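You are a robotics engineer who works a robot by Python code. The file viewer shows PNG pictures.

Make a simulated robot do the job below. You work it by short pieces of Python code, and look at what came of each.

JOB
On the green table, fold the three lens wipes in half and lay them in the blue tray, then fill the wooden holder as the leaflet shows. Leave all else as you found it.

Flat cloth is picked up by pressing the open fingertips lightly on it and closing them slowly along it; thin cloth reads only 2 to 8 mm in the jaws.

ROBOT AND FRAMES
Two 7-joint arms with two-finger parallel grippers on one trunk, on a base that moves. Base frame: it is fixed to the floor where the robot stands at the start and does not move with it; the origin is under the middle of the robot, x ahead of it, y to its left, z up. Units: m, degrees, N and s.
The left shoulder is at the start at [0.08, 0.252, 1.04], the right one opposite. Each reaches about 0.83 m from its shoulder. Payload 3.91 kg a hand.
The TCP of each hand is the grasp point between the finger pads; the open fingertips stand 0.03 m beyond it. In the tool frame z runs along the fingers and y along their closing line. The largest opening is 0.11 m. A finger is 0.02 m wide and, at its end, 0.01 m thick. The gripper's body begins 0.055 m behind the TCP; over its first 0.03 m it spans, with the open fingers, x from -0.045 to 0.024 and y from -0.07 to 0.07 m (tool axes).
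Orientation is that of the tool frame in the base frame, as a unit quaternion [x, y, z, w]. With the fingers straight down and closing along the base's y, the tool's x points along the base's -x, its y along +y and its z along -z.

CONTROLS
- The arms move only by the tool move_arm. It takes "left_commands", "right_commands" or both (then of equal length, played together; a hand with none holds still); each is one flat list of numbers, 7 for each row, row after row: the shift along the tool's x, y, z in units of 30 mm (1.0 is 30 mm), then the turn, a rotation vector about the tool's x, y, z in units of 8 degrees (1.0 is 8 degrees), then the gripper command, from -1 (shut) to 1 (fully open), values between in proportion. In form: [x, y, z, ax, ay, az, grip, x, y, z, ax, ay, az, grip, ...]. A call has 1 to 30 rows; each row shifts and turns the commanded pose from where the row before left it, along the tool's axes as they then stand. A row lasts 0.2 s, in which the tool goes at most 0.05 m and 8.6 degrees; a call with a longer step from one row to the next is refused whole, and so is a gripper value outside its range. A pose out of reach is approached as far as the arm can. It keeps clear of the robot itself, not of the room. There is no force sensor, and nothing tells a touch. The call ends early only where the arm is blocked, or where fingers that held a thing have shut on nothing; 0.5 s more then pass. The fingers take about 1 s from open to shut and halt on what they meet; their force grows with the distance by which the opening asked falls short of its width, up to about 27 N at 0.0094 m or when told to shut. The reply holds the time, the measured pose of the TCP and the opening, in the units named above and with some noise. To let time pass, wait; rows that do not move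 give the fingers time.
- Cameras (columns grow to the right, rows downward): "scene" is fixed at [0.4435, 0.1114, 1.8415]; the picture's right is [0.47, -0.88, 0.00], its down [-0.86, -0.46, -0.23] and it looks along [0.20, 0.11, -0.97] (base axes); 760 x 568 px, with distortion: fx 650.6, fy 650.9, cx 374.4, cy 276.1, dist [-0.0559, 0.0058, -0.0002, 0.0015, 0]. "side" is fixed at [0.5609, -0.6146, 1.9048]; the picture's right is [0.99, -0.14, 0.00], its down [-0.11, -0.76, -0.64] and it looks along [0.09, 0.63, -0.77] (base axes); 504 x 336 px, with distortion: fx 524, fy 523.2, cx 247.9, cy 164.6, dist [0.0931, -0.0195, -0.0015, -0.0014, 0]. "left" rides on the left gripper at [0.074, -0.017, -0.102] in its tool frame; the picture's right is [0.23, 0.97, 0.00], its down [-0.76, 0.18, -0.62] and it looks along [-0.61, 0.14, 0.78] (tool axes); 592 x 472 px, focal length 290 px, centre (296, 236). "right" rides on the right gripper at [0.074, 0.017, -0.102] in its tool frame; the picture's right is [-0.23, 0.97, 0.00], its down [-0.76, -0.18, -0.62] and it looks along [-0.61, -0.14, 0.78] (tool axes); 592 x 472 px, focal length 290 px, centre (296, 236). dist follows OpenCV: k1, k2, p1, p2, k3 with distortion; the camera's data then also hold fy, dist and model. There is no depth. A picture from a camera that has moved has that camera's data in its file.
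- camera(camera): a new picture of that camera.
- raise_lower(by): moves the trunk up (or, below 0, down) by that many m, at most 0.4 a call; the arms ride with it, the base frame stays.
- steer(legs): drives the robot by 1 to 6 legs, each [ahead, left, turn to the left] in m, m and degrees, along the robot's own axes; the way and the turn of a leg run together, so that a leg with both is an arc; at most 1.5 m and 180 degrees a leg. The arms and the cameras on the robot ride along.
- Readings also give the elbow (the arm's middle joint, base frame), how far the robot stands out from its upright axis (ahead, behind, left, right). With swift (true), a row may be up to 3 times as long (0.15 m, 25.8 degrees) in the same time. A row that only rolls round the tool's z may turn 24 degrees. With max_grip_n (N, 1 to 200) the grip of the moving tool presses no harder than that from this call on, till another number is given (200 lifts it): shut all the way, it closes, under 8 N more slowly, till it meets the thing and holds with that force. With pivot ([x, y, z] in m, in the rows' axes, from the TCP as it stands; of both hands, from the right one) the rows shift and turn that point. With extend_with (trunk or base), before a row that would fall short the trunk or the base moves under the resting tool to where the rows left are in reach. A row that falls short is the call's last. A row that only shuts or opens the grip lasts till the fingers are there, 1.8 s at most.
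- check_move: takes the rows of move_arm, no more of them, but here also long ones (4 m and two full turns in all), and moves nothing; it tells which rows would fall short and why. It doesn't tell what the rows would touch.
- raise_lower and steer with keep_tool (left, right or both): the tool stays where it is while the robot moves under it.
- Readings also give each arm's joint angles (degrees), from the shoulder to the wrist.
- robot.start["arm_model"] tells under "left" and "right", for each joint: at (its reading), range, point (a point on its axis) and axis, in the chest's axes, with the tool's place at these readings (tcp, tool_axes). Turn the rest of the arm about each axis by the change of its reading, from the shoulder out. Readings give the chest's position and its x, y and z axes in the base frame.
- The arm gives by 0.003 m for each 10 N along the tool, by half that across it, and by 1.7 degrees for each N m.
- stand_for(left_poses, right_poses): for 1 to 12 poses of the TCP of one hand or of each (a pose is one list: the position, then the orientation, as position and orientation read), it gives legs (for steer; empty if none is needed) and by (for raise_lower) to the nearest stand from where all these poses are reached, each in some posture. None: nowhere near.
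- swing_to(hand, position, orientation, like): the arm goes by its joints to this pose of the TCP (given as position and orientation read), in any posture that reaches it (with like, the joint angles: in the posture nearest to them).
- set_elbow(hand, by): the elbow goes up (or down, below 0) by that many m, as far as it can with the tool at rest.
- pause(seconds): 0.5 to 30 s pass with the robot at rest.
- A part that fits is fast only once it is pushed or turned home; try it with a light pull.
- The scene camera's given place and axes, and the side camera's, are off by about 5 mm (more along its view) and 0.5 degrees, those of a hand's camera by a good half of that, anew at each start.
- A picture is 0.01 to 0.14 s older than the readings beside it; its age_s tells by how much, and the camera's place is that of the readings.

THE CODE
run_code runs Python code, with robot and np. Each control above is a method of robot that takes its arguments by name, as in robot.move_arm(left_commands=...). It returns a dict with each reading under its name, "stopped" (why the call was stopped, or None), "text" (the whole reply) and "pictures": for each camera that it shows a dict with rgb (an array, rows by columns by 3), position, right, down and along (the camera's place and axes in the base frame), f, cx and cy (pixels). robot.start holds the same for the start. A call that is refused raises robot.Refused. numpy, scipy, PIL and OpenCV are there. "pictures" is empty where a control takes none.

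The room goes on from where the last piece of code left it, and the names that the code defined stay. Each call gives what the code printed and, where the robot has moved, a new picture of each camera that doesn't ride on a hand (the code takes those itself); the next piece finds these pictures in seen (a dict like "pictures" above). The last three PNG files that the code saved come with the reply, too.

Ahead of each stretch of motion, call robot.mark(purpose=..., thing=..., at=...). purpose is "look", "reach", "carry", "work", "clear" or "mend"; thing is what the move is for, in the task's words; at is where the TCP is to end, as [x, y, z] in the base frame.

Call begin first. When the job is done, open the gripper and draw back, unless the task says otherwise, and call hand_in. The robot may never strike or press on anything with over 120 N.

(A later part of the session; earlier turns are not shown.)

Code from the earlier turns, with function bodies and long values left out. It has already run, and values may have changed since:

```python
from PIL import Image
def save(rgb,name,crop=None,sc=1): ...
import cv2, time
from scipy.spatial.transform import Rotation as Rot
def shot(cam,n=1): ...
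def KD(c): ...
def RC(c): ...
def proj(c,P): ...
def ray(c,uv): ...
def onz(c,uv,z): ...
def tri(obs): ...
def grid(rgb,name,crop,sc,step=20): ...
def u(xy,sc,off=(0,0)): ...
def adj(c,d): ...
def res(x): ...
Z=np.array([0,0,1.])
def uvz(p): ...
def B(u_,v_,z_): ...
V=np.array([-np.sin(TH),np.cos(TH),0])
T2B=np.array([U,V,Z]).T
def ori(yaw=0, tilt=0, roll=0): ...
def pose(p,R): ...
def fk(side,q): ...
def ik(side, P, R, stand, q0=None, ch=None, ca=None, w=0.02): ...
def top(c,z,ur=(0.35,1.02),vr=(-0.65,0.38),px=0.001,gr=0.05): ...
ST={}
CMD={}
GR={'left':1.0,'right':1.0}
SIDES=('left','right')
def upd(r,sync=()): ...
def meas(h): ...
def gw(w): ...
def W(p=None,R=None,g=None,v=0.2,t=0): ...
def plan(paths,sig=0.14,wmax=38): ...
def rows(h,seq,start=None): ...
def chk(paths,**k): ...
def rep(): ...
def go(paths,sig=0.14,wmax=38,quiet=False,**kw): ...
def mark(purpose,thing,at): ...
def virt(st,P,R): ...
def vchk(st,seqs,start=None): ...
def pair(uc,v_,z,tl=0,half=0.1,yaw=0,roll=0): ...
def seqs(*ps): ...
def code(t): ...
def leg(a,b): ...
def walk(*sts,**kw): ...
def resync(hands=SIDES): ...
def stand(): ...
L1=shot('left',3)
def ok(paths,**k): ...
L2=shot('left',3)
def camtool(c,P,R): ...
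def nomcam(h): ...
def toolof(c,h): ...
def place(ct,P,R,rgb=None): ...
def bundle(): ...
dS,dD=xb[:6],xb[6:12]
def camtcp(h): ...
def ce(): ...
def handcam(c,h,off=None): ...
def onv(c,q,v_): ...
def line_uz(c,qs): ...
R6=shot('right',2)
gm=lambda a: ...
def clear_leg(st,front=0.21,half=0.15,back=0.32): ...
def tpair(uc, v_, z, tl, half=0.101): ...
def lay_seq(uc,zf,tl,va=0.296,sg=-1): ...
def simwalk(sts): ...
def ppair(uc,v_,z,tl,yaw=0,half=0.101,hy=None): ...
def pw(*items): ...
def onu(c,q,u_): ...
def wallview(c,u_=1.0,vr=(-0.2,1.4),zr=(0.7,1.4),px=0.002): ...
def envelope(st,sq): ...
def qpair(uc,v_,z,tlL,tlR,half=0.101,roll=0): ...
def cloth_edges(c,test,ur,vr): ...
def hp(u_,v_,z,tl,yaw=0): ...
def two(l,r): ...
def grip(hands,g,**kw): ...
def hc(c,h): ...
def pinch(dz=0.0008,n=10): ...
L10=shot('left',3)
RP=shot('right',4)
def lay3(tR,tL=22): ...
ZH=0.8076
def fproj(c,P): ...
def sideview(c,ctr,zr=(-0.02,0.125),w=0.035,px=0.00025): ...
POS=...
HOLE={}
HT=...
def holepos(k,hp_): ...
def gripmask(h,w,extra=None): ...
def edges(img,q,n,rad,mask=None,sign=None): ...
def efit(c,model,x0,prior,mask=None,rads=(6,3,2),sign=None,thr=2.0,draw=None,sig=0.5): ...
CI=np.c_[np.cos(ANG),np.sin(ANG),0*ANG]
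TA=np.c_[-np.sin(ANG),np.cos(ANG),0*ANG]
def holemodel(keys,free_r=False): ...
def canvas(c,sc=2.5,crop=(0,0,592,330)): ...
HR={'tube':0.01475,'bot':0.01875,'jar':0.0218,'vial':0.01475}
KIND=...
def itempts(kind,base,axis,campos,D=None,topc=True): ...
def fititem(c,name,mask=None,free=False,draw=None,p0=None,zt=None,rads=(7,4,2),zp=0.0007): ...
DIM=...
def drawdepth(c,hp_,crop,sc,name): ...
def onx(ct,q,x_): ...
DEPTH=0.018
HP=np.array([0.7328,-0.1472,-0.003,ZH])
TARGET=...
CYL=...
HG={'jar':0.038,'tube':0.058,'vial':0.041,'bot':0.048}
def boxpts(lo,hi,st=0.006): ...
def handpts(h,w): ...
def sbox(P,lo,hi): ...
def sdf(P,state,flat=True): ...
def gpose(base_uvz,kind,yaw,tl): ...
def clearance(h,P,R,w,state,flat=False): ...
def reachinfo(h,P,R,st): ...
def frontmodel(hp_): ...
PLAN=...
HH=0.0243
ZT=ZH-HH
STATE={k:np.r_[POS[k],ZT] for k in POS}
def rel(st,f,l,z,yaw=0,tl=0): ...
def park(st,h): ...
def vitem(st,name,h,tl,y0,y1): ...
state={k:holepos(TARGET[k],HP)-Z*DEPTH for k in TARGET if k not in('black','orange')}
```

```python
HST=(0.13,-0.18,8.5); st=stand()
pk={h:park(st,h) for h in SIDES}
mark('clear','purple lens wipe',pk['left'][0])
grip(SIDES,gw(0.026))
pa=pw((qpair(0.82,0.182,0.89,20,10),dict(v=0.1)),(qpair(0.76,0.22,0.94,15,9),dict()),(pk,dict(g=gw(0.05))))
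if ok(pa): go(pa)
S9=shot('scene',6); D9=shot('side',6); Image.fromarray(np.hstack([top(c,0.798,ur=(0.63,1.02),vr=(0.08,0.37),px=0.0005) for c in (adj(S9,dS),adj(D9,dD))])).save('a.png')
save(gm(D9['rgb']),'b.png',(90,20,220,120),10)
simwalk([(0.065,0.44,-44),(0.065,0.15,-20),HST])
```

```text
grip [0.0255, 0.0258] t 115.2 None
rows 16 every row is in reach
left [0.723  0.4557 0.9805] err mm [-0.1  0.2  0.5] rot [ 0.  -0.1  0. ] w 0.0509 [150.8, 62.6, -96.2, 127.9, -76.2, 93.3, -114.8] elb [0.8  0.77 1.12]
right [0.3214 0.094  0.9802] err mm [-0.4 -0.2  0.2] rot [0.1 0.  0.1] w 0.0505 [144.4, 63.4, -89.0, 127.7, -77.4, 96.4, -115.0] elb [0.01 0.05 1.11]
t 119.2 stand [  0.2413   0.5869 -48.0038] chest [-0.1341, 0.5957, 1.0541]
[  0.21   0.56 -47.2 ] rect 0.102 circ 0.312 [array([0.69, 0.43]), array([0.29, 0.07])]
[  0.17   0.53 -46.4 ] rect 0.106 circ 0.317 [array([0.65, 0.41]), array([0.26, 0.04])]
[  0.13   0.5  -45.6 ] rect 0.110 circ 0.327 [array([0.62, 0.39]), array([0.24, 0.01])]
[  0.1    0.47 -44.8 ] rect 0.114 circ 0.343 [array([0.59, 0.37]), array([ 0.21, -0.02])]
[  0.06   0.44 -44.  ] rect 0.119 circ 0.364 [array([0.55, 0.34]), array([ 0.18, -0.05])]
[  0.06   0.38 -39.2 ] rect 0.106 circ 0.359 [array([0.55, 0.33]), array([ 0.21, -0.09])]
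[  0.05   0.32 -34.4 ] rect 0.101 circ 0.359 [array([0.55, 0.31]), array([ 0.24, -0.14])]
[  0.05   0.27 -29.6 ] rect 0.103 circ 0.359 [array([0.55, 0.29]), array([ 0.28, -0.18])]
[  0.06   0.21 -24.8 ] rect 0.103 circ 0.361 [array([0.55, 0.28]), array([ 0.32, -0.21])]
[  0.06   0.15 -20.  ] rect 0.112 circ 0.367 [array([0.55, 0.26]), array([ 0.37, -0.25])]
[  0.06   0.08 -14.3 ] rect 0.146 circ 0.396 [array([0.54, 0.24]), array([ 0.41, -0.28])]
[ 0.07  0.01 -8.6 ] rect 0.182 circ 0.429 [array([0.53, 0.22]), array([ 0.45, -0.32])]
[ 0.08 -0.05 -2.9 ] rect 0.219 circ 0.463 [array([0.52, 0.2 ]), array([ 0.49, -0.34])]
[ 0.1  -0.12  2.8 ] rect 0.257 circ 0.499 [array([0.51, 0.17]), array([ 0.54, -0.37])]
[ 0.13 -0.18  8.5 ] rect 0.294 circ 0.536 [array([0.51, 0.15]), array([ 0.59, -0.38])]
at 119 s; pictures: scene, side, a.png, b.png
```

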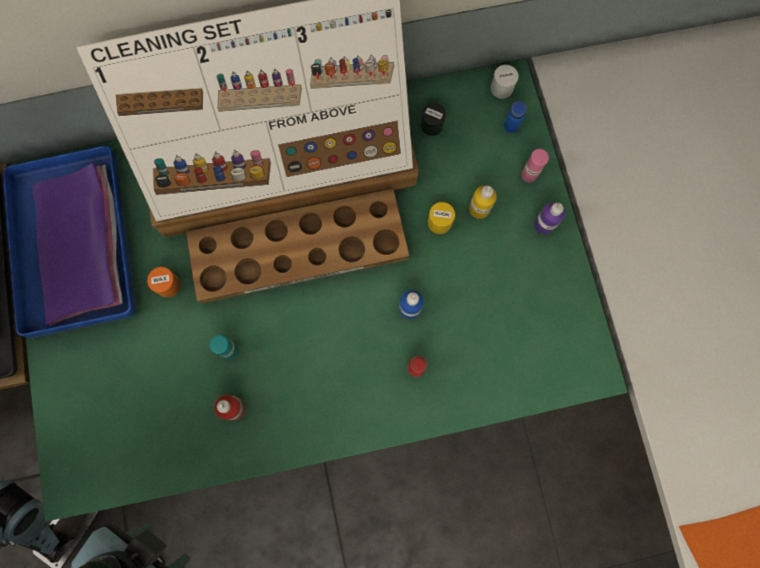

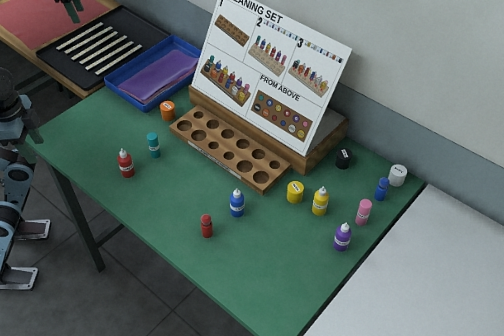

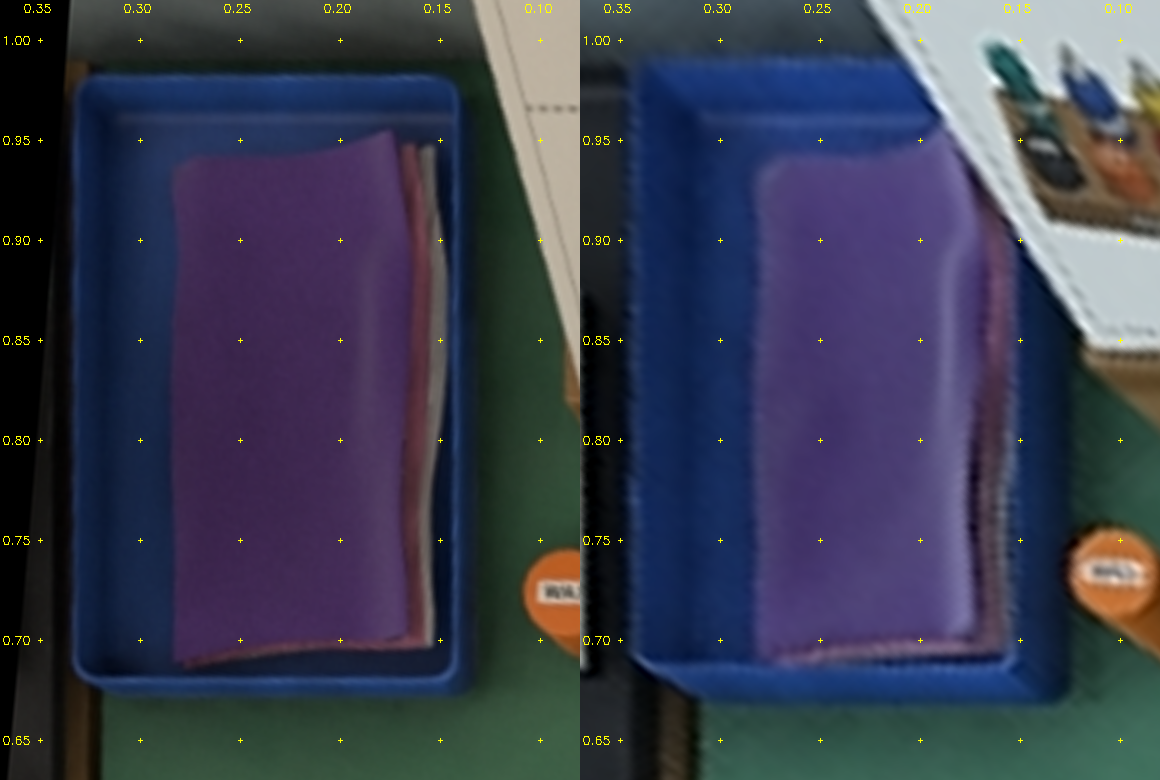

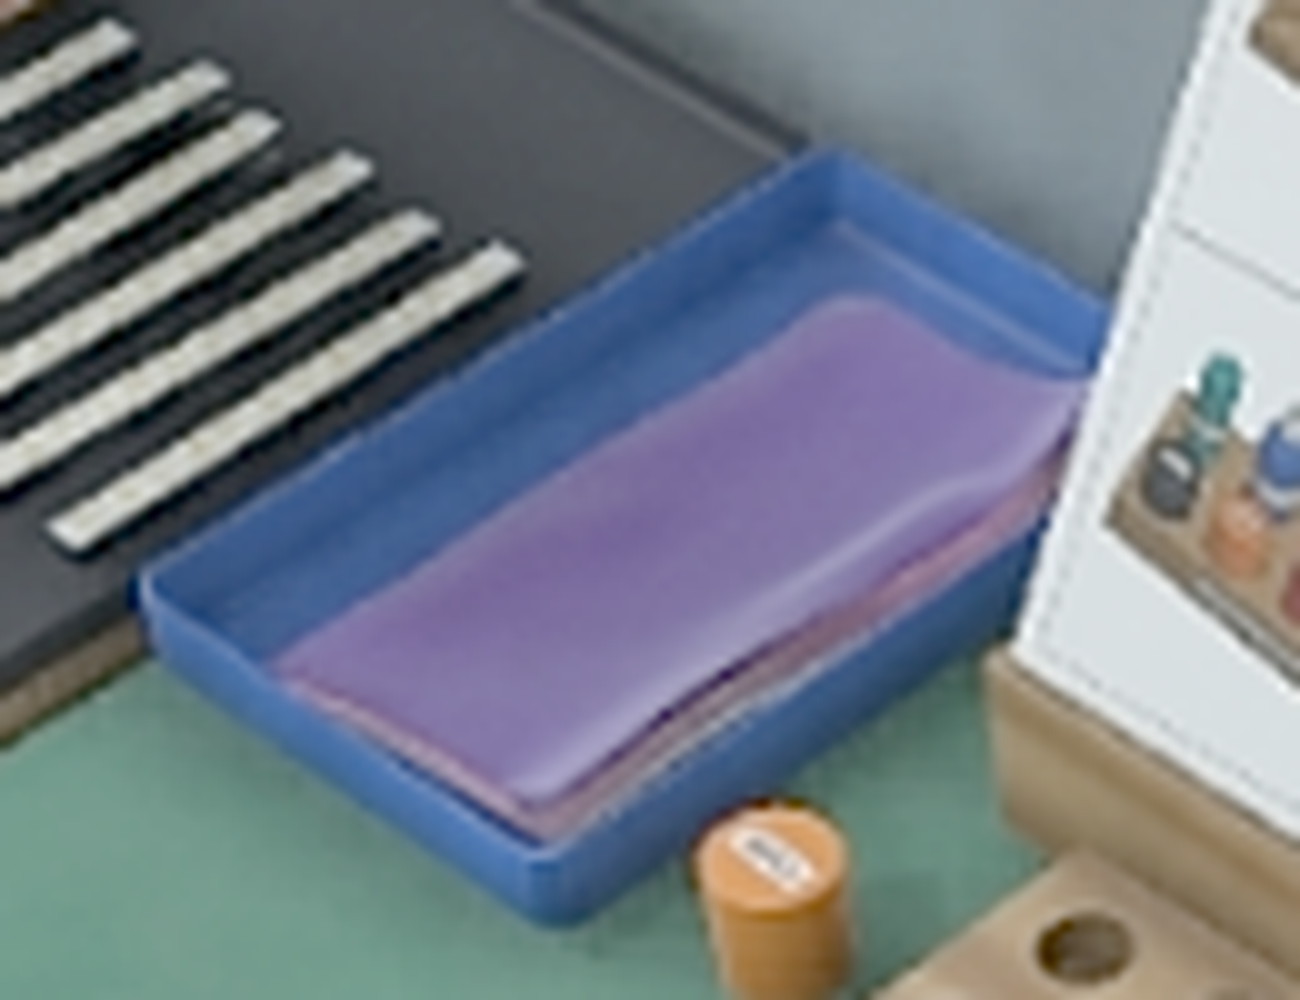

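```python
mark('reach','pink tube',B(0.777,-0.565,0.86))
r=walk((0.065,0.44,-44),(0.065,0.15,-20),HST)
assert not r['stopped']
LA=shot('left',4); RA=shot('right',4)
ims=[]
for c,h in((LA,'left'),(RA,'right')):
    cv_=canvas(c,2); x_,info=efit(hc(c,h),holemodel(list(HOLE)),HP,[0.005,0.005,0.02,0.004],gripmask(h,0.05),draw=cv_); print(h,x_,info); ims.append(cv_[0])
Image.fromarray(np.vstack(ims)).save('a.png')
for name,p in PLAN.items():
    t=vitem(stand(),name,*p)
    if t!='ok': print('   ',name,t)
```

```text
legs [[-0.017 -0.229  4.004]
 [ 0.155 -0.248 24.   ]
 [ 0.099 -0.325 28.5  ]] None
left [0.5006 0.1531 0.9804] err mm [0. 0. 0.] rot [0. 0. 0.] w 0.0509 [150.7, 62.6, -96.2, 127.8, -76.2, 93.4, -114.8] elb [0.28 0.39 1.12]
right [ 0.5889 -0.3799  0.9801] err mm [0. 0. 0.] rot [0. 0. 0.] w 0.0505 [144.4, 63.4, -89.0, 127.7, -77.4, 96.4, -115.0] elb [ 0.46 -0.67  1.11]
t 127.5 stand [ 0.1314 -0.1792  9.4006] chest [0.2582, -0.0017, 1.0541]
left [ 0.7325 -0.147  -0.007   0.807 ] {'n': 241, 'inl': 241, 'rms': 0.18, 'sd': array([0.86, 0.47, 2.94, 0.7 ])}
right [ 0.7343 -0.1455 -0.003   0.8091] {'n': 337, 'inl': 337, 'rms': 0.18, 'sd': array([0.42, 0.42, 1.63, 0.47])}
at 127 s; pictures: scene, side, a.png
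```

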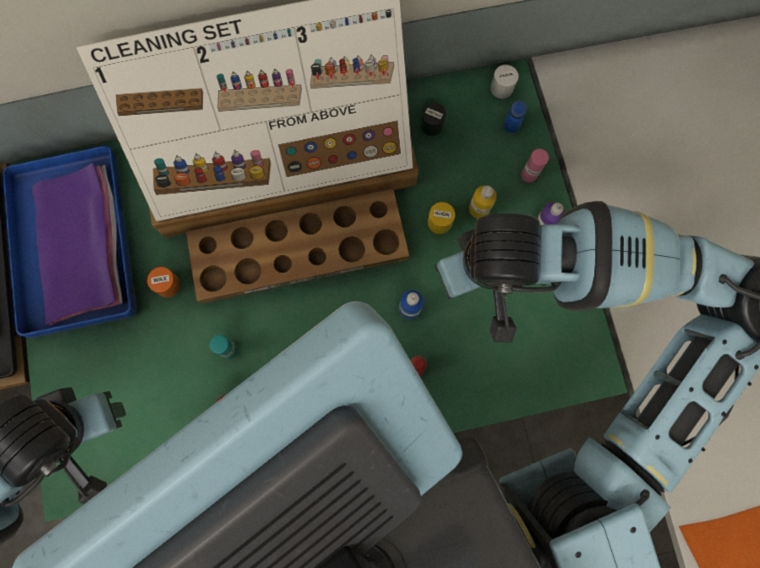

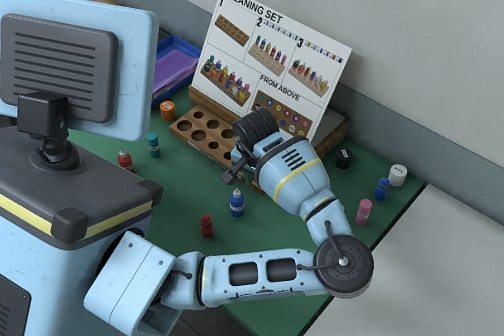

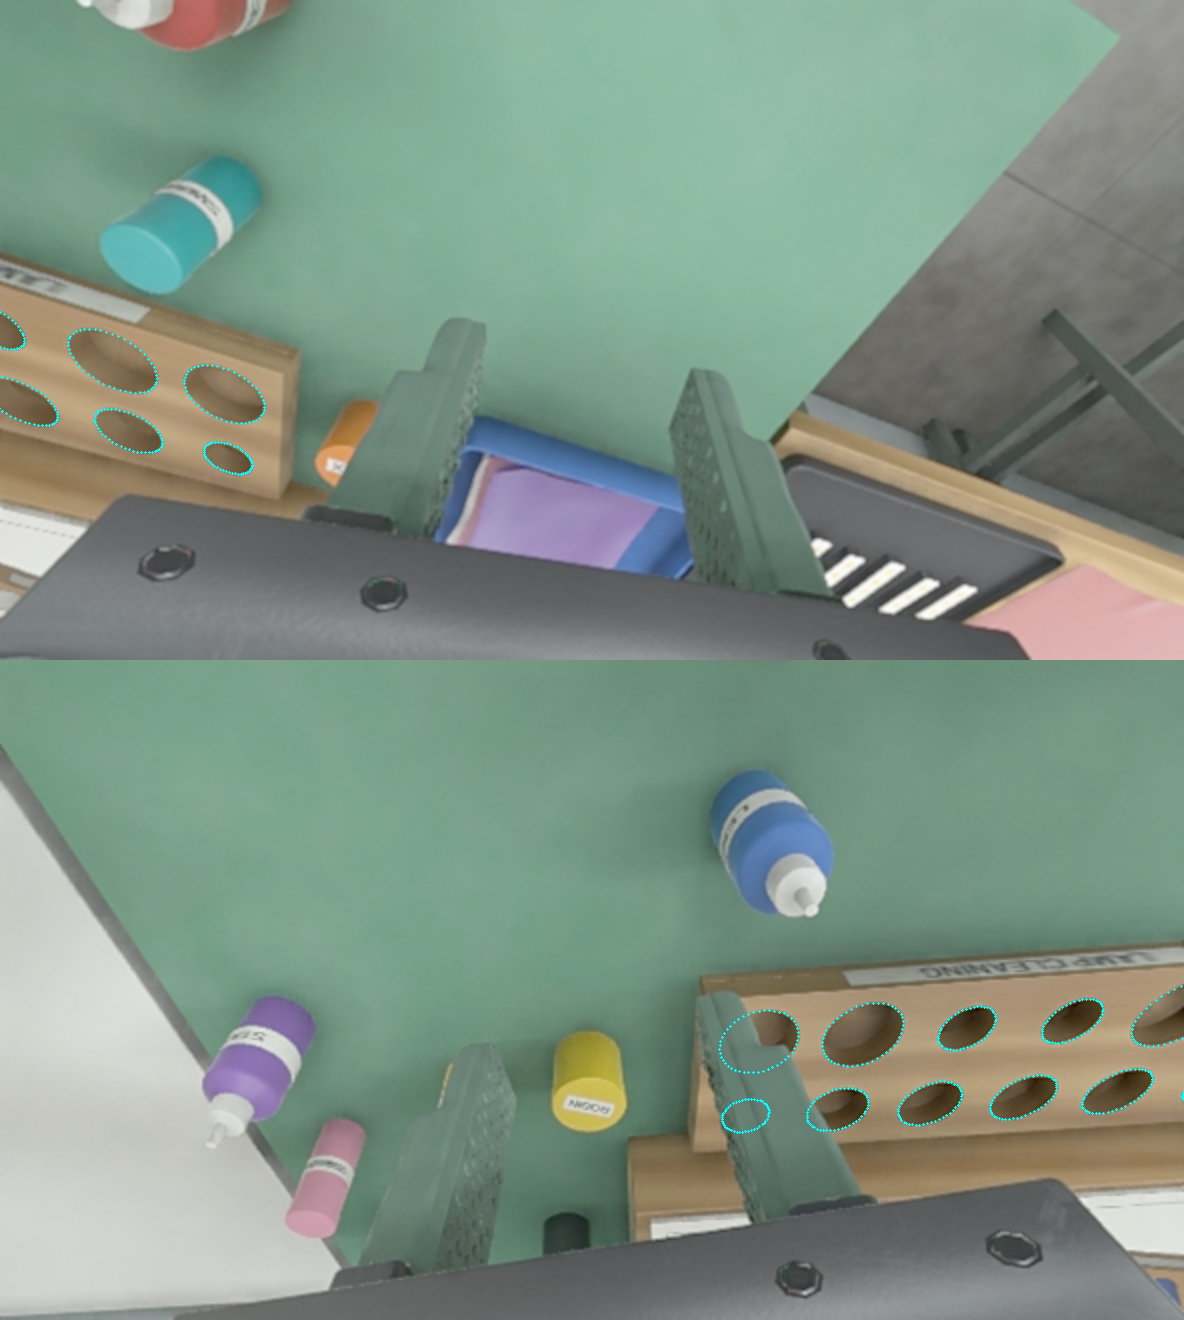

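```python
HPA={'left':np.array([0.7325,-0.1475,-0.004,0.8072]),'right':np.array([0.734,-0.1455,-0.002,0.8088])}
LABEL=dict(pinktube='pink tube',pbot='purple bottle',rbot='red bottle',ybot='yellow bottle',bbot='blue bottle',teal='teal tube',yjar='yellow jar',white='white jar',bvial='blue vial',rvial='red vial',orange='orange jar',black='black jar')
HOV={'jar':0.035,'tube':0.045,'vial':0.05,'bot':0.05}; PLACED=[]; INH={}; HOLDING={'left':None,'right':None}
def ztab(h): return HPA[h][3]-HH
def itemcloud(kind):
    P=[]; z0=0
    for r_,h_ in CYL[kind]:
        for z_ in np.linspace(z0,h_,5): P.append(CI[::3]*r_+[0,0,z_])
        z0=h_
    return np.vstack(P)
def frame_of(axis):
    e1=np.cross(axis,[0.3,0.9,0.1]); e1/=np.linalg.norm(e1); return np.array([e1,np.cross(axis,e1),axis])
def pathclear(paths,skip=(),**k):
    pl=plan(paths,**k)
    for h,seq in pl.items():
        held=HOLDING[h]; state={n:b for n,b in STATE.items() if n!=held and n not in skip}; best={}
        prev=(*CMD[h],GR[h])
        for i,cur in enumerate(seq):
            for f in(0.5,1):
                P=prev[0]*(1-f)+cur[0]*f; R=prev[1]*Rot.from_rotvec((prev[1].inv()*cur[1]).as_rotvec()*f); w=(prev[2]*(1-f)+cur[2]*f+1)*0.055
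                if held: w=DIM[KIND[held]]['r']*2
                a,b=clearance(h,P,R,round(w,3),state,True); L=[('fing',a),('body',b)]
                if held and i>=2:
                    bs,ax=INH[held]; L.append(('item',sdf(uvz(P+R.apply(bs+itemcloud(KIND[held])@frame_of(ax))),state,False)))
                for n,(d,o) in L:
                    if n not in best or d<best[n][0]: best[n]=(d,o,i+1)
            prev=cur
        print(h,'clear:',{n:'%d %s@%d'%(d*1000,o,i) for n,(d,o,i) in best.items()})
        if min(v[0] for v in best.values())<0.0015: return False
    return True
def run(paths,skip=(),**k):
    if not pathclear(paths,skip,**k): raise RuntimeError('clearance')
    if not ok(paths,**k): raise RuntimeError('reach')
    go(paths,quiet=True,**k)
    for h in paths: print(h,'err',(uvz(meas(h)[0]-CMD[h][0])*1000).round(1),'w',ST[h+'_width'],ST[h+'_joint angles'],'t',ST['time'])
def hoverpose(name):
    h,tl,y0,y1=PLAN[name]; k=KIND[name]; return gpose(np.r_[POS[name],ztab(h)+HOV[k]],k,y0,tl)
def openw(name): return gw(DIM[KIND[name]]['r']*2+0.018)
def objmask(c,names,grow=0.0015):
    m=np.zeros((472,592),np.uint8)
    for b,ax,kind in names:
        z0=0
        for r_,h_ in CYL[kind]:
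            P=b+np.vstack([CI*(r_+grow)+[0,0,z0],CI*(r_+grow)+[0,0,h_+grow]])@frame_of(ax); z0=h_-0.003
            if ((P-c['position'])@c['along']).min()>0.01: cv2.fillConvexPoly(m,cv2.convexHull(fproj(c,P).round().astype(np.int32)),1)
    return m>0
def others(c,name,front=True):
    me=np.linalg.norm((B(*STATE[name])-c['position'])[:2]) if front else 9
    return objmask(c,[(B(*b),Z,KIND[n]) for n,b in STATE.items() if n!=name and np.linalg.norm((B(*b)-c['position'])[:2])<me],0.003)
def lookitem(name,fn='a.png',zp=0.0006,rads=(8,4,2),p0=None):
    h=PLAN[name][0]; c0=shot(h,4); c=hc(c0,h); cv_=canvas(c,3.2,(140,20,460,310))
    x_,info=fititem(c,name,gripmask(h,ST[h+'_width'])|others(c,name),False,cv_,zt=ztab(h),zp=zp,rads=rads,p0=p0)
    P,R=toolof(c0,h); print(name,'at',x_,info,'in tool y %.1f'%(1000*R.inv().apply(B(*x_)+Z*HG[KIND[name]]-P)[1])); Image.fromarray(cv_[0]).save(fn)
    return x_,info,(P,R)
name='pinktube'; P,R=hoverpose(name)
mark('reach',LABEL[name],gpose(STATE[name],'tube',0,12)[0])
run({'right':[W(P+B(-0.04,0.02,0.045),R,openw(name)),W(P,v=0.12)]})
LK=lookitem(name)
```

```text
right clear: {'fing': '16 pinktube@11', 'body': '77 ybot@11'}
rows 11 every row is in reach
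right err [-0.2 -0.8 -0.2] w 0.0479 [132.5, 68.0, -93.9, 86.7, -92.4, 84.0, -152.1] t 130.1
pinktube at [ 0.7777 -0.5618  0.7838] {'n': 122, 'inl': 114, 'rms': 0.35, 'sd': array([0.34, 0.1 , 0.45])} in tool y 3.7
at 130 s; pictures: scene, side, a.png
```

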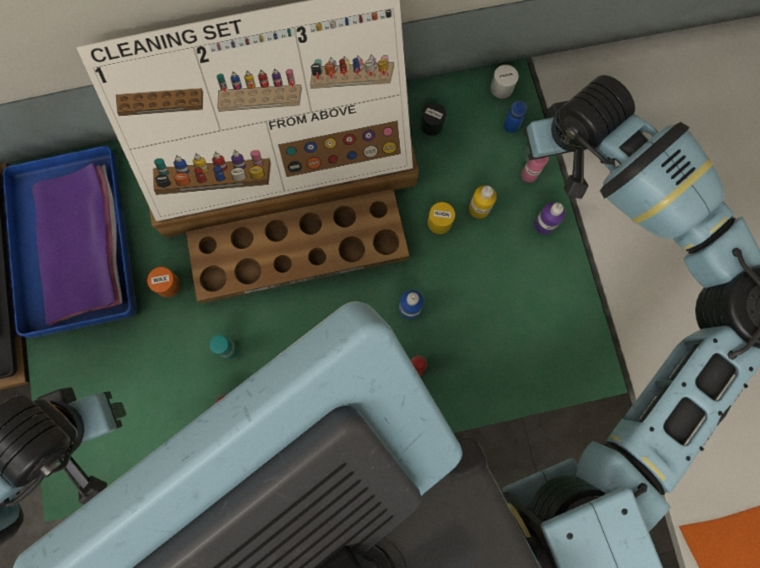

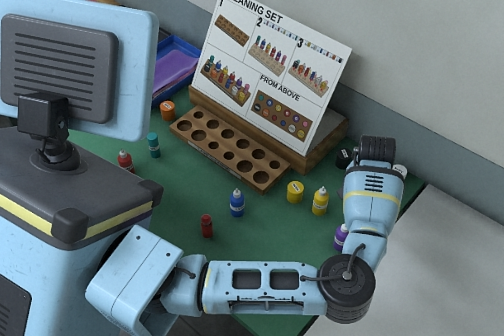

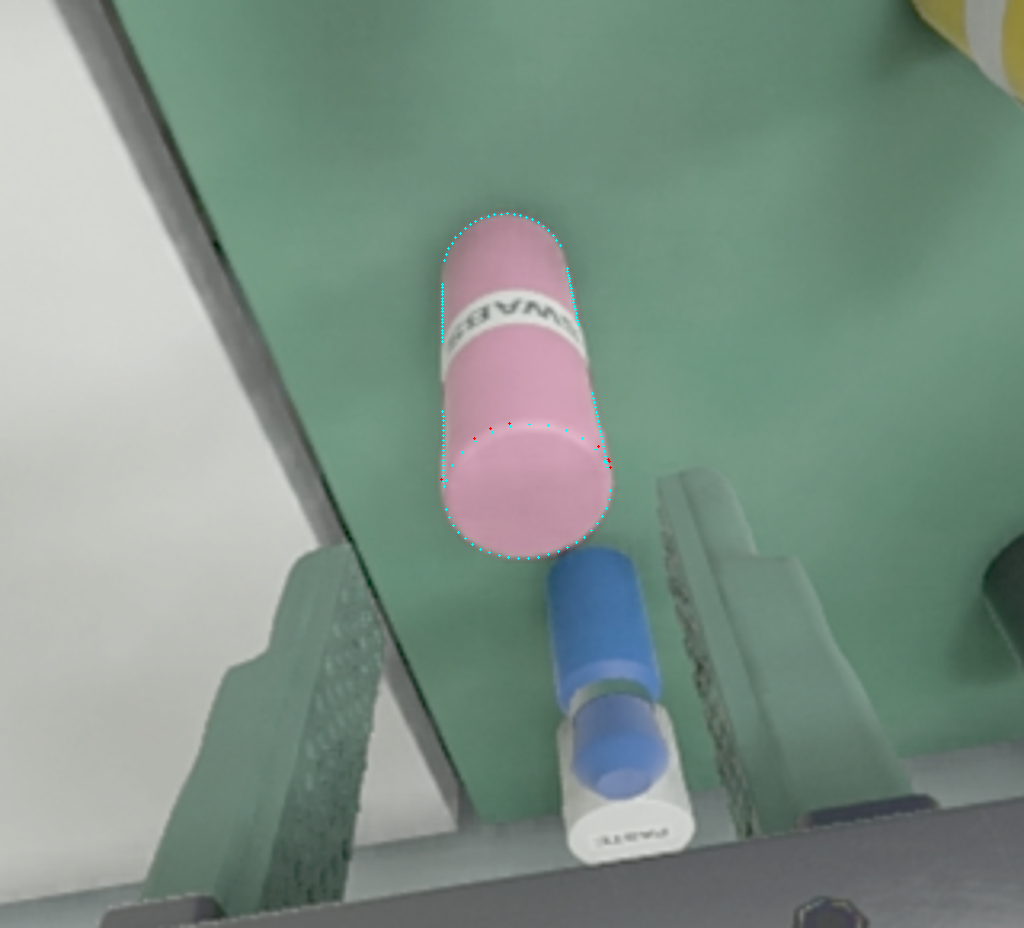

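```python
def grasp(name,LK,force=15):
    h,tl,y0,y1=PLAN[name]; k=KIND[name]; x_,info,(P,R)=LK
    STATE[name]=np.r_[x_[:2],ZT]
    Pd,_=gpose(np.r_[x_[:2],ztab(h)],k,y0,tl); d=Pd-P; tgt=CMD[h][0]+d
    mark('reach',LABEL[name],tgt)
    run({h:[W(CMD[h][0]+d*[1,1,0.35],v=0.07),W(tgt,v=0.08)]},sig=0.12)
    grip([h],-1,max_grip_n=force); HOLDING[h]=name
    c0=shot(h,5); c=hc(c0,h); cv_=canvas(c,3.2,(140,20,460,310))
    y_,inf=fititem(c,name,gripmask(h,ST[h+'_width'])|others(c,name),False,cv_,zt=ztab(h),p0=x_[:2],rads=(5,3,2),zp=0.0005)
    P,R=toolof(c0,h); INH[name]=(R.inv().apply(B(*y_)-P),R.inv().apply(Z))
    print('held at',y_,inf,'moved',((y_-x_)*1000).round(1),'in hand',INH[name][0]*1000,'axis',INH[name][1],'err',(uvz(meas(h)[0]-CMD[h][0])*1000).round(1)); Image.fromarray(cv_[0]).save('b.png')
    return c
c0=shot('right',6); c=hc(c0,'right')
print(fititem(c,'pinktube',gripmask('right',0.048),True,None,zt=0.7842,p0=LK[0][:2],rads=(3,2,2)))
c=grasp('pinktube',LK)
```

```text
(array([ 0.7778, -0.5619,  0.7842,  0.0141,  0.0144,  0.0759]), {'n': 124, 'inl': 121, 'rms': 0.3, 'sd': array([0.32, 0.1 , 0.3 , 0.16, 0.13, 0.44])})
right clear: {'fing': '8 pinktube@5', 'body': '37 ybot@5'}
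rows 5 every row is in reach
right err [ 0.  -0.2 -0.6] w 0.0479 [129.0, 67.8, -97.1, 87.5, -93.6, 77.7, -150.7] t 131.5
grip [0.0277] t 133.0 None
held at [ 0.7775 -0.5616  0.7841] {'n': 77, 'inl': 71, 'rms': 0.18, 'sd': array([0.25, 0.11, 0.28])} moved [-0.2  0.2  0.3] in hand [12.3314 -0.3176 74.681 ] axis [-0.2084  0.0014 -0.978 ] err [-0.1 -0.3 -0.6]
at 133 s; pictures: scene, side, b.png
```

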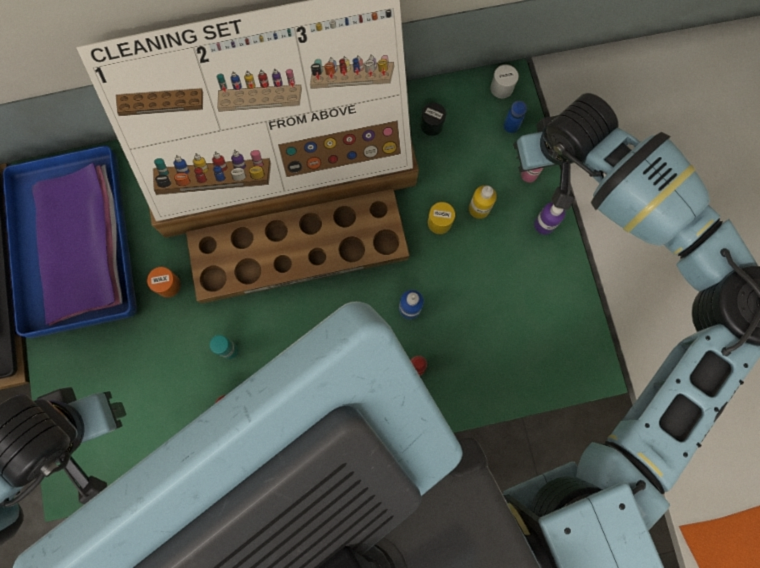

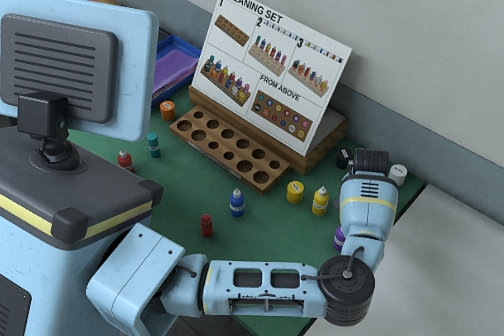

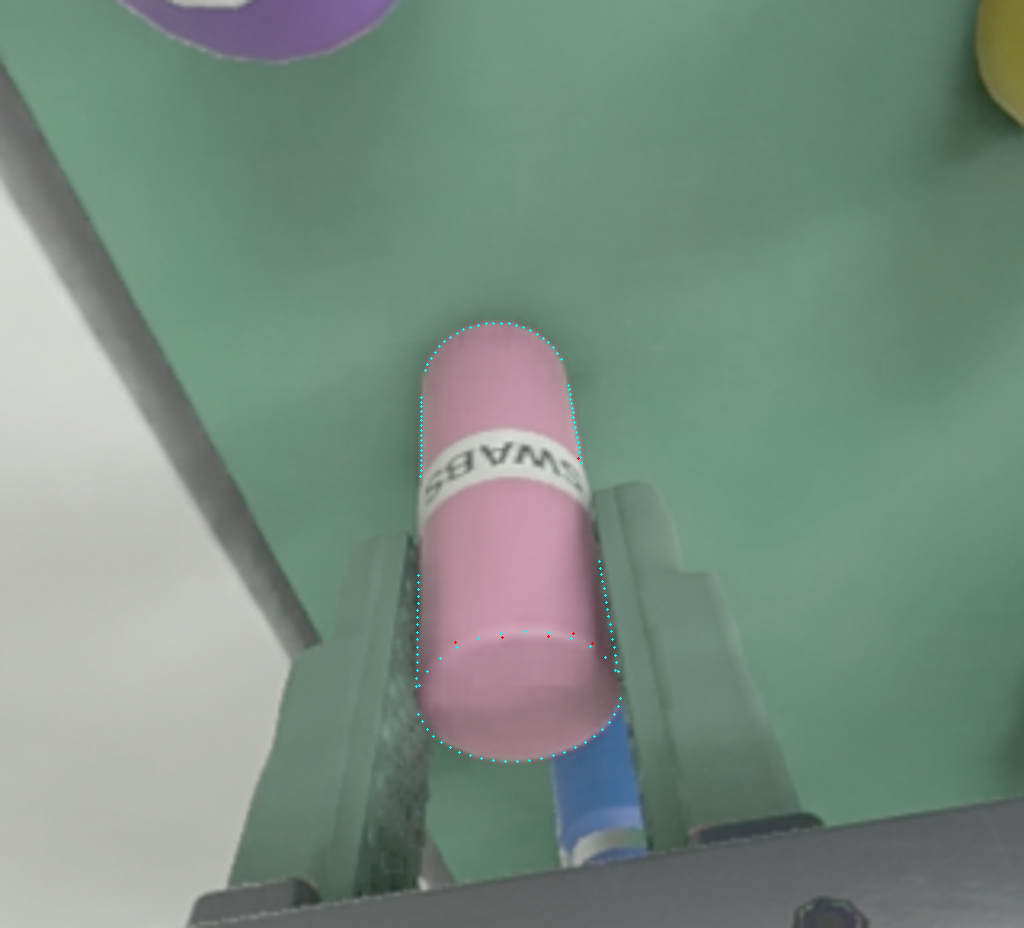

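```python
def placepose(name,gap,hp_=None):
    h,tl,y0,y1=PLAN[name]; R=ori(y1,tl); bs,ax=INH[name]
    a=R.apply(ax); R=Rot.from_rotvec(np.cross(a,Z))*R
    hp_=HPA[h] if hp_ is None else hp_
    return B(*holepos(TARGET[name],hp_))+Z*gap-R.apply(bs),R
def lookhole(name,fn='a.png',rads=(7,3,2)):
    h=PLAN[name][0]; k=KIND[name]; c0=shot(h,5); c=hc(c0,h); P,R=toolof(c0,h); bs,ax=INH[name]
    b=P+R.apply(bs); a=R.apply(ax); cv_=canvas(c,2.6,(0,0,592,330)); gmask=gripmask(h,ST[h+'_width'])
    om=objmask(c,[(B(*q),Z,KIND[n]) for n,q in STATE.items() if n!=name],0.0025)
    hp_,info=efit(c,holemodel([q for q in HOLE if q not in [TARGET[n] for n in PLACED]]),HPA[h],[0.003,0.003,0.004,0.001],gmask|om|objmask(c,[(b,a,k)],0.0015),rads=rads,draw=cv_)
    cp=np.array(c['position']); ex,ey=R.apply([1,0,0]),R.apply([0,1,0]); ex=np.cross(ey,a)
    def m(x):
        g=b+a*HG[k]+ex*x[0]+ey*x[1]+a*x[2]; aa=Rot.from_rotvec(ey*x[3]+ex*x[4]).apply(a); return itempts(k,g-aa*HG[k],aa,cp)
    x_,inf=efit(c,m,np.zeros(5),[0.0005,0.0004,0.0004,0.008,0.004],gmask|others(c,name),rads=(3,2,1.5),draw=cv_)
    aa=Rot.from_rotvec(ey*x_[3]+ex*x_[4]).apply(a); b2=b+a*HG[k]+ex*x_[0]+ey*x_[1]+a*x_[2]-aa*HG[k]
    hole=holepos(TARGET[name],hp_); d=hole-uvz(b2)
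    print('holder',hp_,info); print('item shift mm',((b2-b)@T2B*1000).round(2),'tilt deg',np.degrees(uvz(aa)[:2]).round(2),inf); print('hole - bottom mm',(d*1000).round(2))
    for p in fproj(c,(hole+CI*HR[k])@T2B.T): cv2.circle(cv_[0],tuple(int(a_) for a_ in (p+0.5)*2.6),1,(255,255,0),-1)
    Image.fromarray(cv_[0]).save(fn); return d,hp_,uvz(b2),aa
def carry(name,vias,gap=0.008,extra=None):
    h=PLAN[name][0]; P,R=placepose(name,gap); P0,R0_=CMD[h]; bs,ax=INH[name]; ws=[]
    for (u_,v_,z_,f,sp) in vias:
        Rv=R0_*Rot.from_rotvec((R0_.inv()*R).as_rotvec()*f); ws.append(W(B(u_,v_,z_)-Rv.apply(bs),Rv,v=sp))
    ws.append(W(P,R,v=0.09)); mark('carry',LABEL[name],placepose(name,-DEPTH)[0])
    run({h:ws}); return lookhole(name)
DIM['tube'].update(h=0.0762,rt=0.0143)
LH=carry('pinktube',[(0.7775,-0.56,0.86,0,0.15),(0.778,-0.52,0.895,0,0.2),(0.772,-0.42,0.895,0.5,0.2),(0.763,-0.297,0.86,1,0.2)])
```

```text
right clear: {'fing': '24 stand@15', 'body': '39 ybot@1', 'item': '15 leaflet@13'}
rows 15 every row is in reach
right err [-0.3 -0.3  0.1] w 0.0277 [131.5, 38.6, -95.6, 92.9, -94.4, 83.7, -115.9] t 136.5
holder [ 0.7347 -0.1442 -0.0032  0.8079] {'n': 189, 'inl': 158, 'rms': 0.48, 'sd': array([0.22, 0.13, 1.51, 0.35])}
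item shift mm [-0.11  0.05  0.11] tilt deg [ 0.21 -0.14] {'n': 75, 'inl': 75, 'rms': 0.25, 'sd': array([0.33, 0.17, 0.27, 5.04, 3.33])}
hole - bottom mm [ 1.32  1.22 -9.  ]
at 136 s; pictures: scene, side, a.png
```

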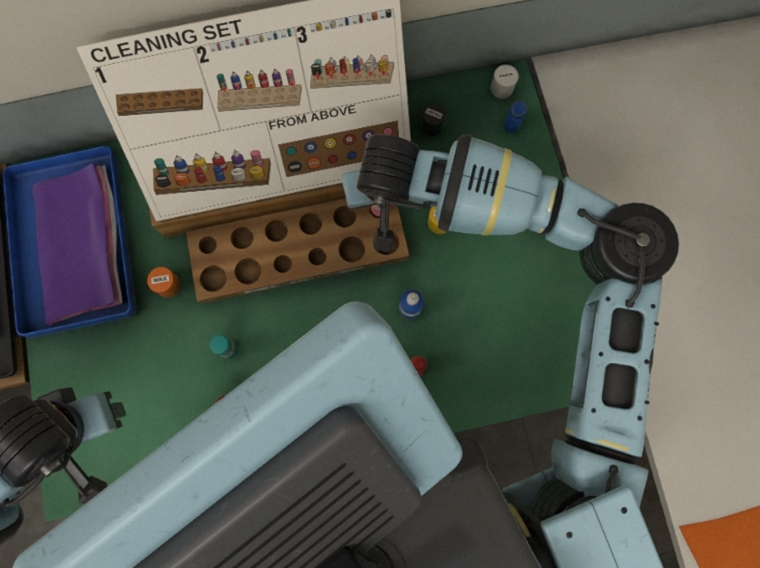

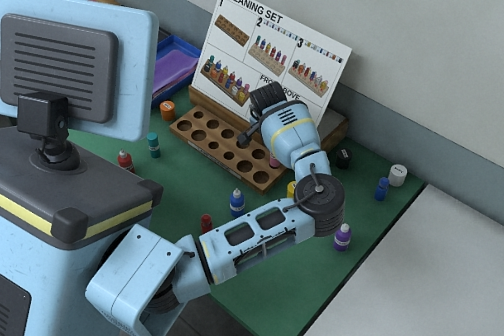

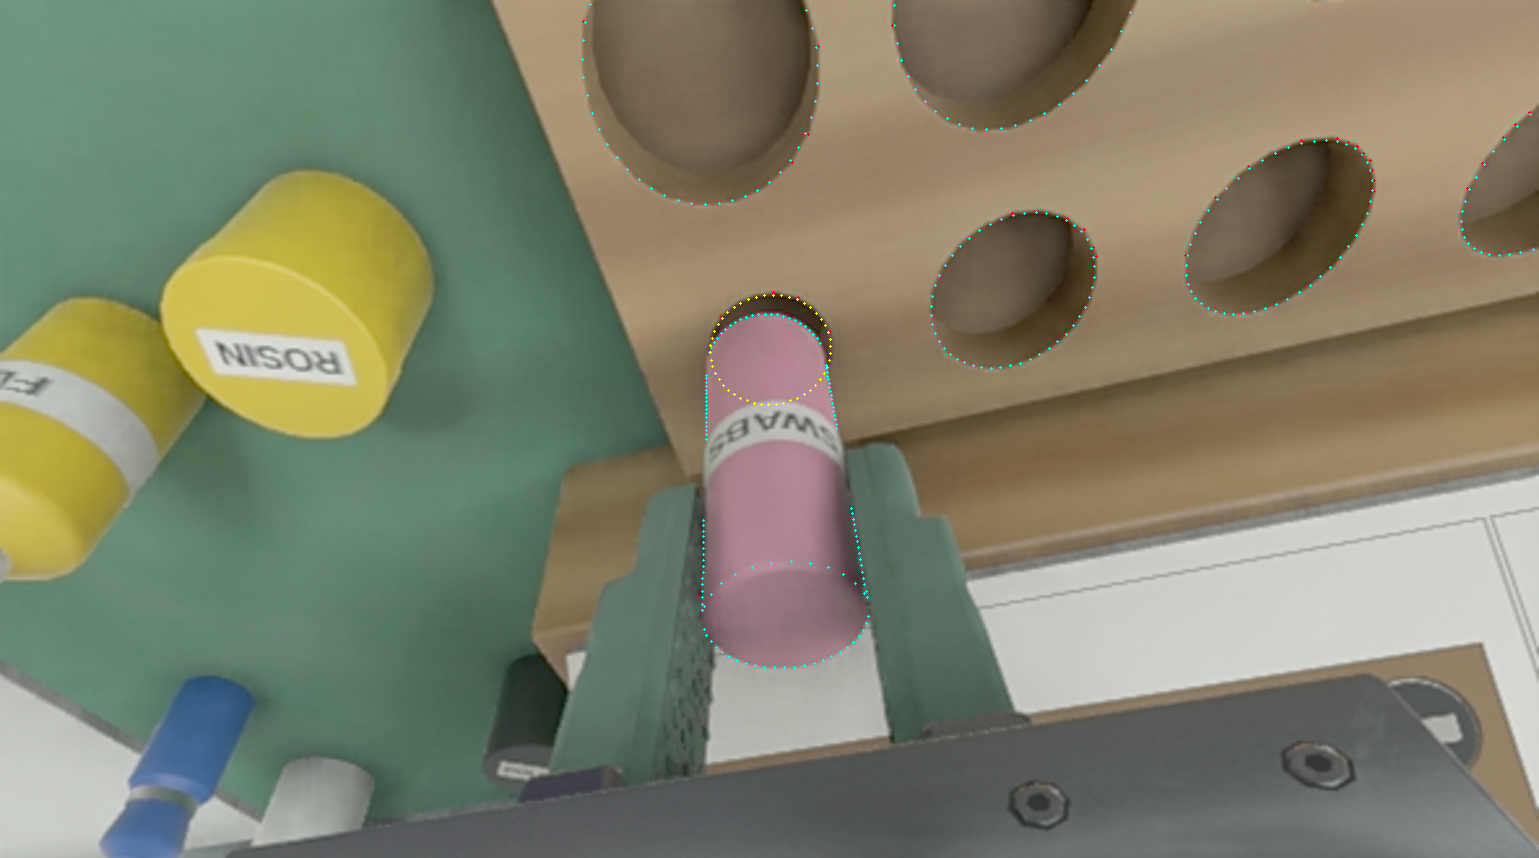

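```python
c0=shot('right',8); c=hc(c0,'right'); P,R=toolof(c0,'right'); bs,ax=INH['pinktube']
msk=gripmask('right',0.028)|objmask(c,[(P+R.apply(bs),R.apply(ax),'tube')],0.0015)
def holemodel2(keys,piv):
    def m(x):
        Pn=np.vstack([(holepos(k,x)+CI*(HR0[HT[k]]+x[6])) for k in keys]); p0=holepos(piv,x)
        Pn[:,2]+=(Pn[:,0]-p0[0])*x[4]+(Pn[:,1]-p0[1])*x[5]
        return Pn@T2B.T,np.vstack([TA]*len(keys))@T2B.T
    return m
HR0={'tube':0.015,'bot':0.019,'jar':0.022,'vial':0.015}
for pr in ([0.003,0.003,0.004,0.002,1e-6,1e-6,0.0003],[0.003,0.003,0.006,0.002,0.006,0.006,0.0003]):
    x_,info=efit(c,holemodel2(list(HOLE),'B6'),np.r_[HPA['right'],0,0,0],pr,msk,rads=(7,3,2)); print(x_,info,(holepos('B6',x_)-LH[2])*1000)
```

```text
[ 0.7346 -0.1441 -0.0026  0.8077  0.      0.      0.0001] {'n': 191, 'inl': 191, 'rms': 0.21, 'sd': array([0.13, 0.09, 1.11, 0.2 , 0.  , 0.  , 0.05])} [ 1.3075  1.3176 -9.1744]
[ 0.7346 -0.1441 -0.0024  0.8077  0.0014  0.0002  0.0001] {'n': 191, 'inl': 191, 'rms': 0.21, 'sd': array([0.13, 0.09, 1.52, 0.44, 4.41, 2.98, 0.05])} [ 1.3354  1.3239 -9.2114]
at 136 s; pictures: none, as the robot has not moved
```

```python
HR={k:v+0.0001 for k,v in HR0.items()}
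def inhand_check(name,fn='b.png'):
    h=PLAN[name][0]; k=KIND[name]; c0=shot(h,3); c=hc(c0,h); P,R=toolof(c0,h); bs,ax=INH[name]; b=P+R.apply(bs); a=R.apply(ax)
    cv_=canvas(c,3.2,(140,20,460,310))
    for p in fproj(c,itempts(k,b,a,np.array(c['position']))[0]): cv2.circle(cv_[0],tuple(int(t) for t in (p+0.5-cv_[2])*3.2),1,(0,255,255),-1)
    Image.fromarray(cv_[0]).save(fn); return uvz(b)
def insert(name,d,two=True,left=0.0008):
    h=PLAN[name][0]; P0=CMD[h][0].copy(); e0=meas(h)[0]-P0; xy=B(d[0],d[1],0); gap=-d[2]
    mark('carry',LABEL[name],P0+xy-Z*(gap+DEPTH-left))
    ws=[W(P0+xy-Z*(gap-0.005),v=0.02,t=0.25),W(P0+xy-Z*(gap+0.005),v=0.025)]; last=W(P0+xy-Z*(gap+DEPTH-left),v=0.04)
    go({h:ws+([] if two else [last])},sig=0.08,quiet=True)
    e=uvz(meas(h)[0]-CMD[h][0]-e0)*1000; print('lag mm',e.round(1))
    if e[2]>1.3: inhand_check(name); raise RuntimeError('blocked at the rim')
    if two:
        go({h:[last]},sig=0.08,quiet=True); e=uvz(meas(h)[0]-CMD[h][0]-e0)*1000; print('lag mm',e.round(1))
    print('bottom at',inhand_check(name),'t',ST['time'])
d=LH[0].copy(); d[0]=0.00115; d[1]=0.0013
insert('pinktube',d)
```

```text
lag mm [ 0.3 -0.2  0.8]
lag mm [-0.6 -0.1  1.8]
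bottom at [ 0.7626 -0.2894  0.7921] t 138.5
at 139 s; pictures: scene, side, b.png
```

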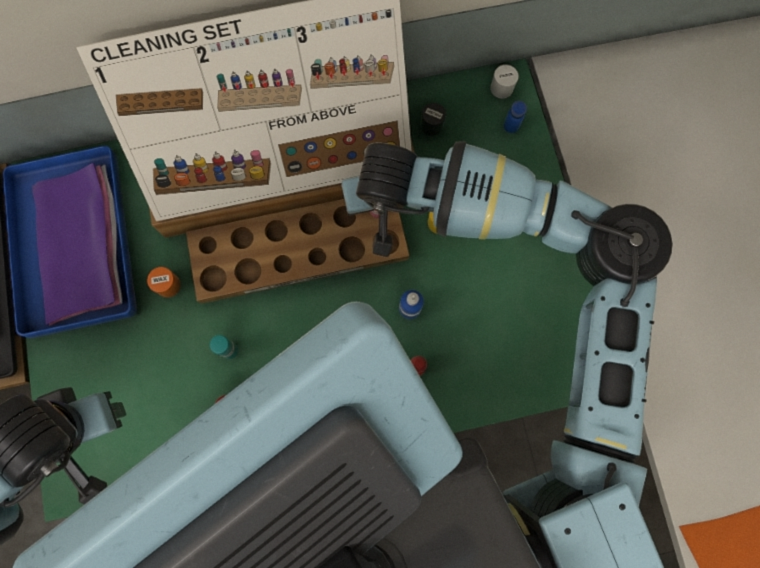

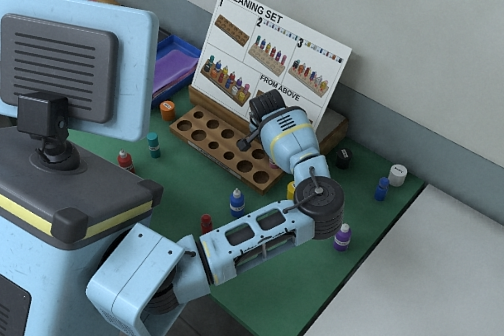

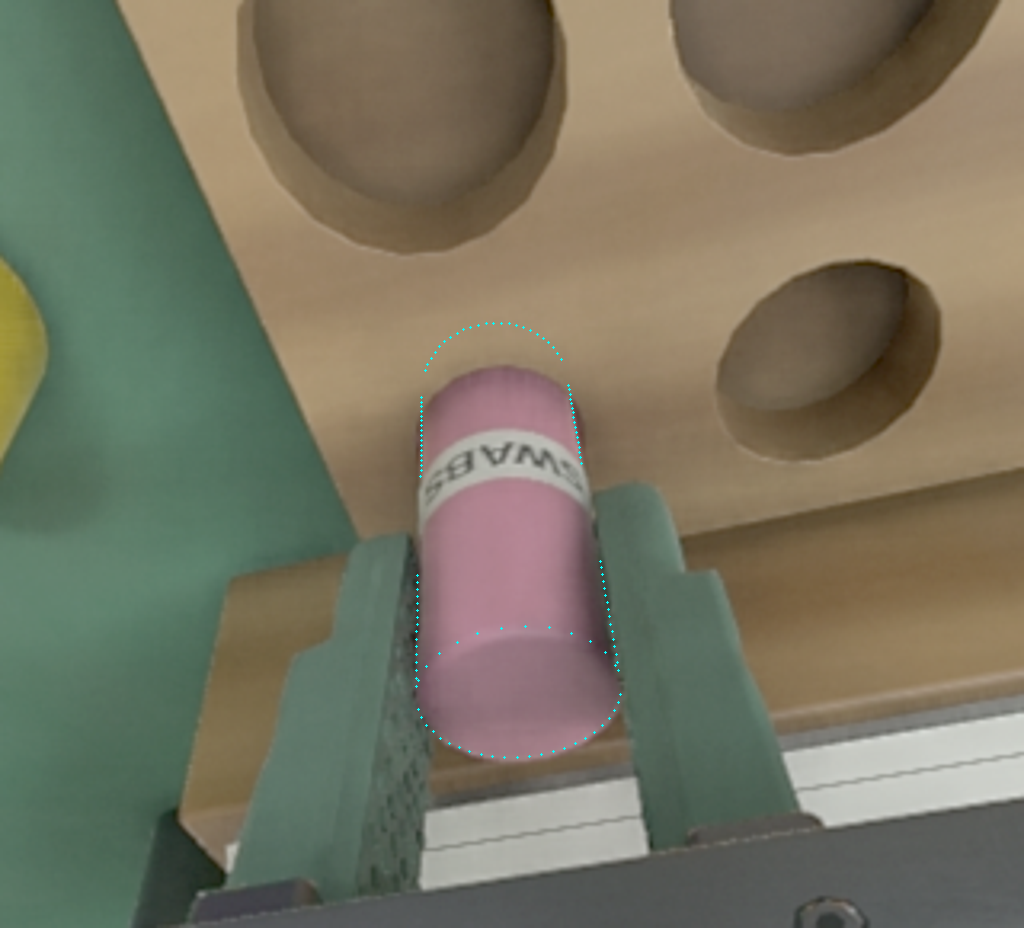

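```python
DEPTH=0.017
for n in('pbot','ybot','bvial','white','black'): POS[n]=POS[n]+[0.0003,0.0028]
def release(name):
    h=PLAN[name][0]; mark('clear',LABEL[name],CMD[h][0]+Z*0.06)
    grip([h],gw(ST[h+'_width']+0.0075)); HOLDING[h]=None; PLACED.append(name); STATE[name]=holepos(TARGET[name],HPA[h])-Z*DEPTH
def goto(name,vias,rise=0.05,back=0.0,other=None,**k):
    h,tl,y0,y1=PLAN[name]; P,R=hoverpose(name); P0,R0_=CMD[h]; ws=[]
    if rise: 
        xb_=R0_.apply([1,0,0])*[1,1,0]; ws.append(W(P0+Z*rise+xb_/np.linalg.norm(xb_)*back,v=0.12))
    for (u_,v_,z_,f) in vias: ws.append(W(B(u_,v_,z_),R0_*Rot.from_rotvec((R0_.inv()*R).as_rotvec()*f),openw(name),v=0.22))
    ws.append(W(P,R,openw(name),v=0.13)); mark('reach',LABEL[name],P-Z*HOV[KIND[name]])
    pa={h:ws}
    if other: pa.update(other(len(ws)))
    run(pa,**k); return lookitem(name)
HPA['right']=np.array([0.7346,-0.1442,-0.0026,0.808])
release('pinktube')
LK=goto('pbot',[(0.735,-0.36,0.935,0.2),(0.69,-0.53,0.935,0.9)],rise=0.055,back=0.01)
```

```text
grip [0.035] t 139.1 None
right clear: {'fing': '1 pinktube@3', 'body': '49 leaflet@1'}
rows 12 every row is in reach
right err [-0.7 -0.9  0.1] w 0.0524 [133.8, 80.5, -92.7, 108.1, -92.7, 89.2, -138.0] t 141.8
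pbot at [ 0.6854 -0.5634  0.7832] {'n': 92, 'inl': 74, 'rms': 0.32, 'sd': array([0.27, 0.13, 0.52])} in tool y 0.1
at 142 s; pictures: scene, side, a.png
```

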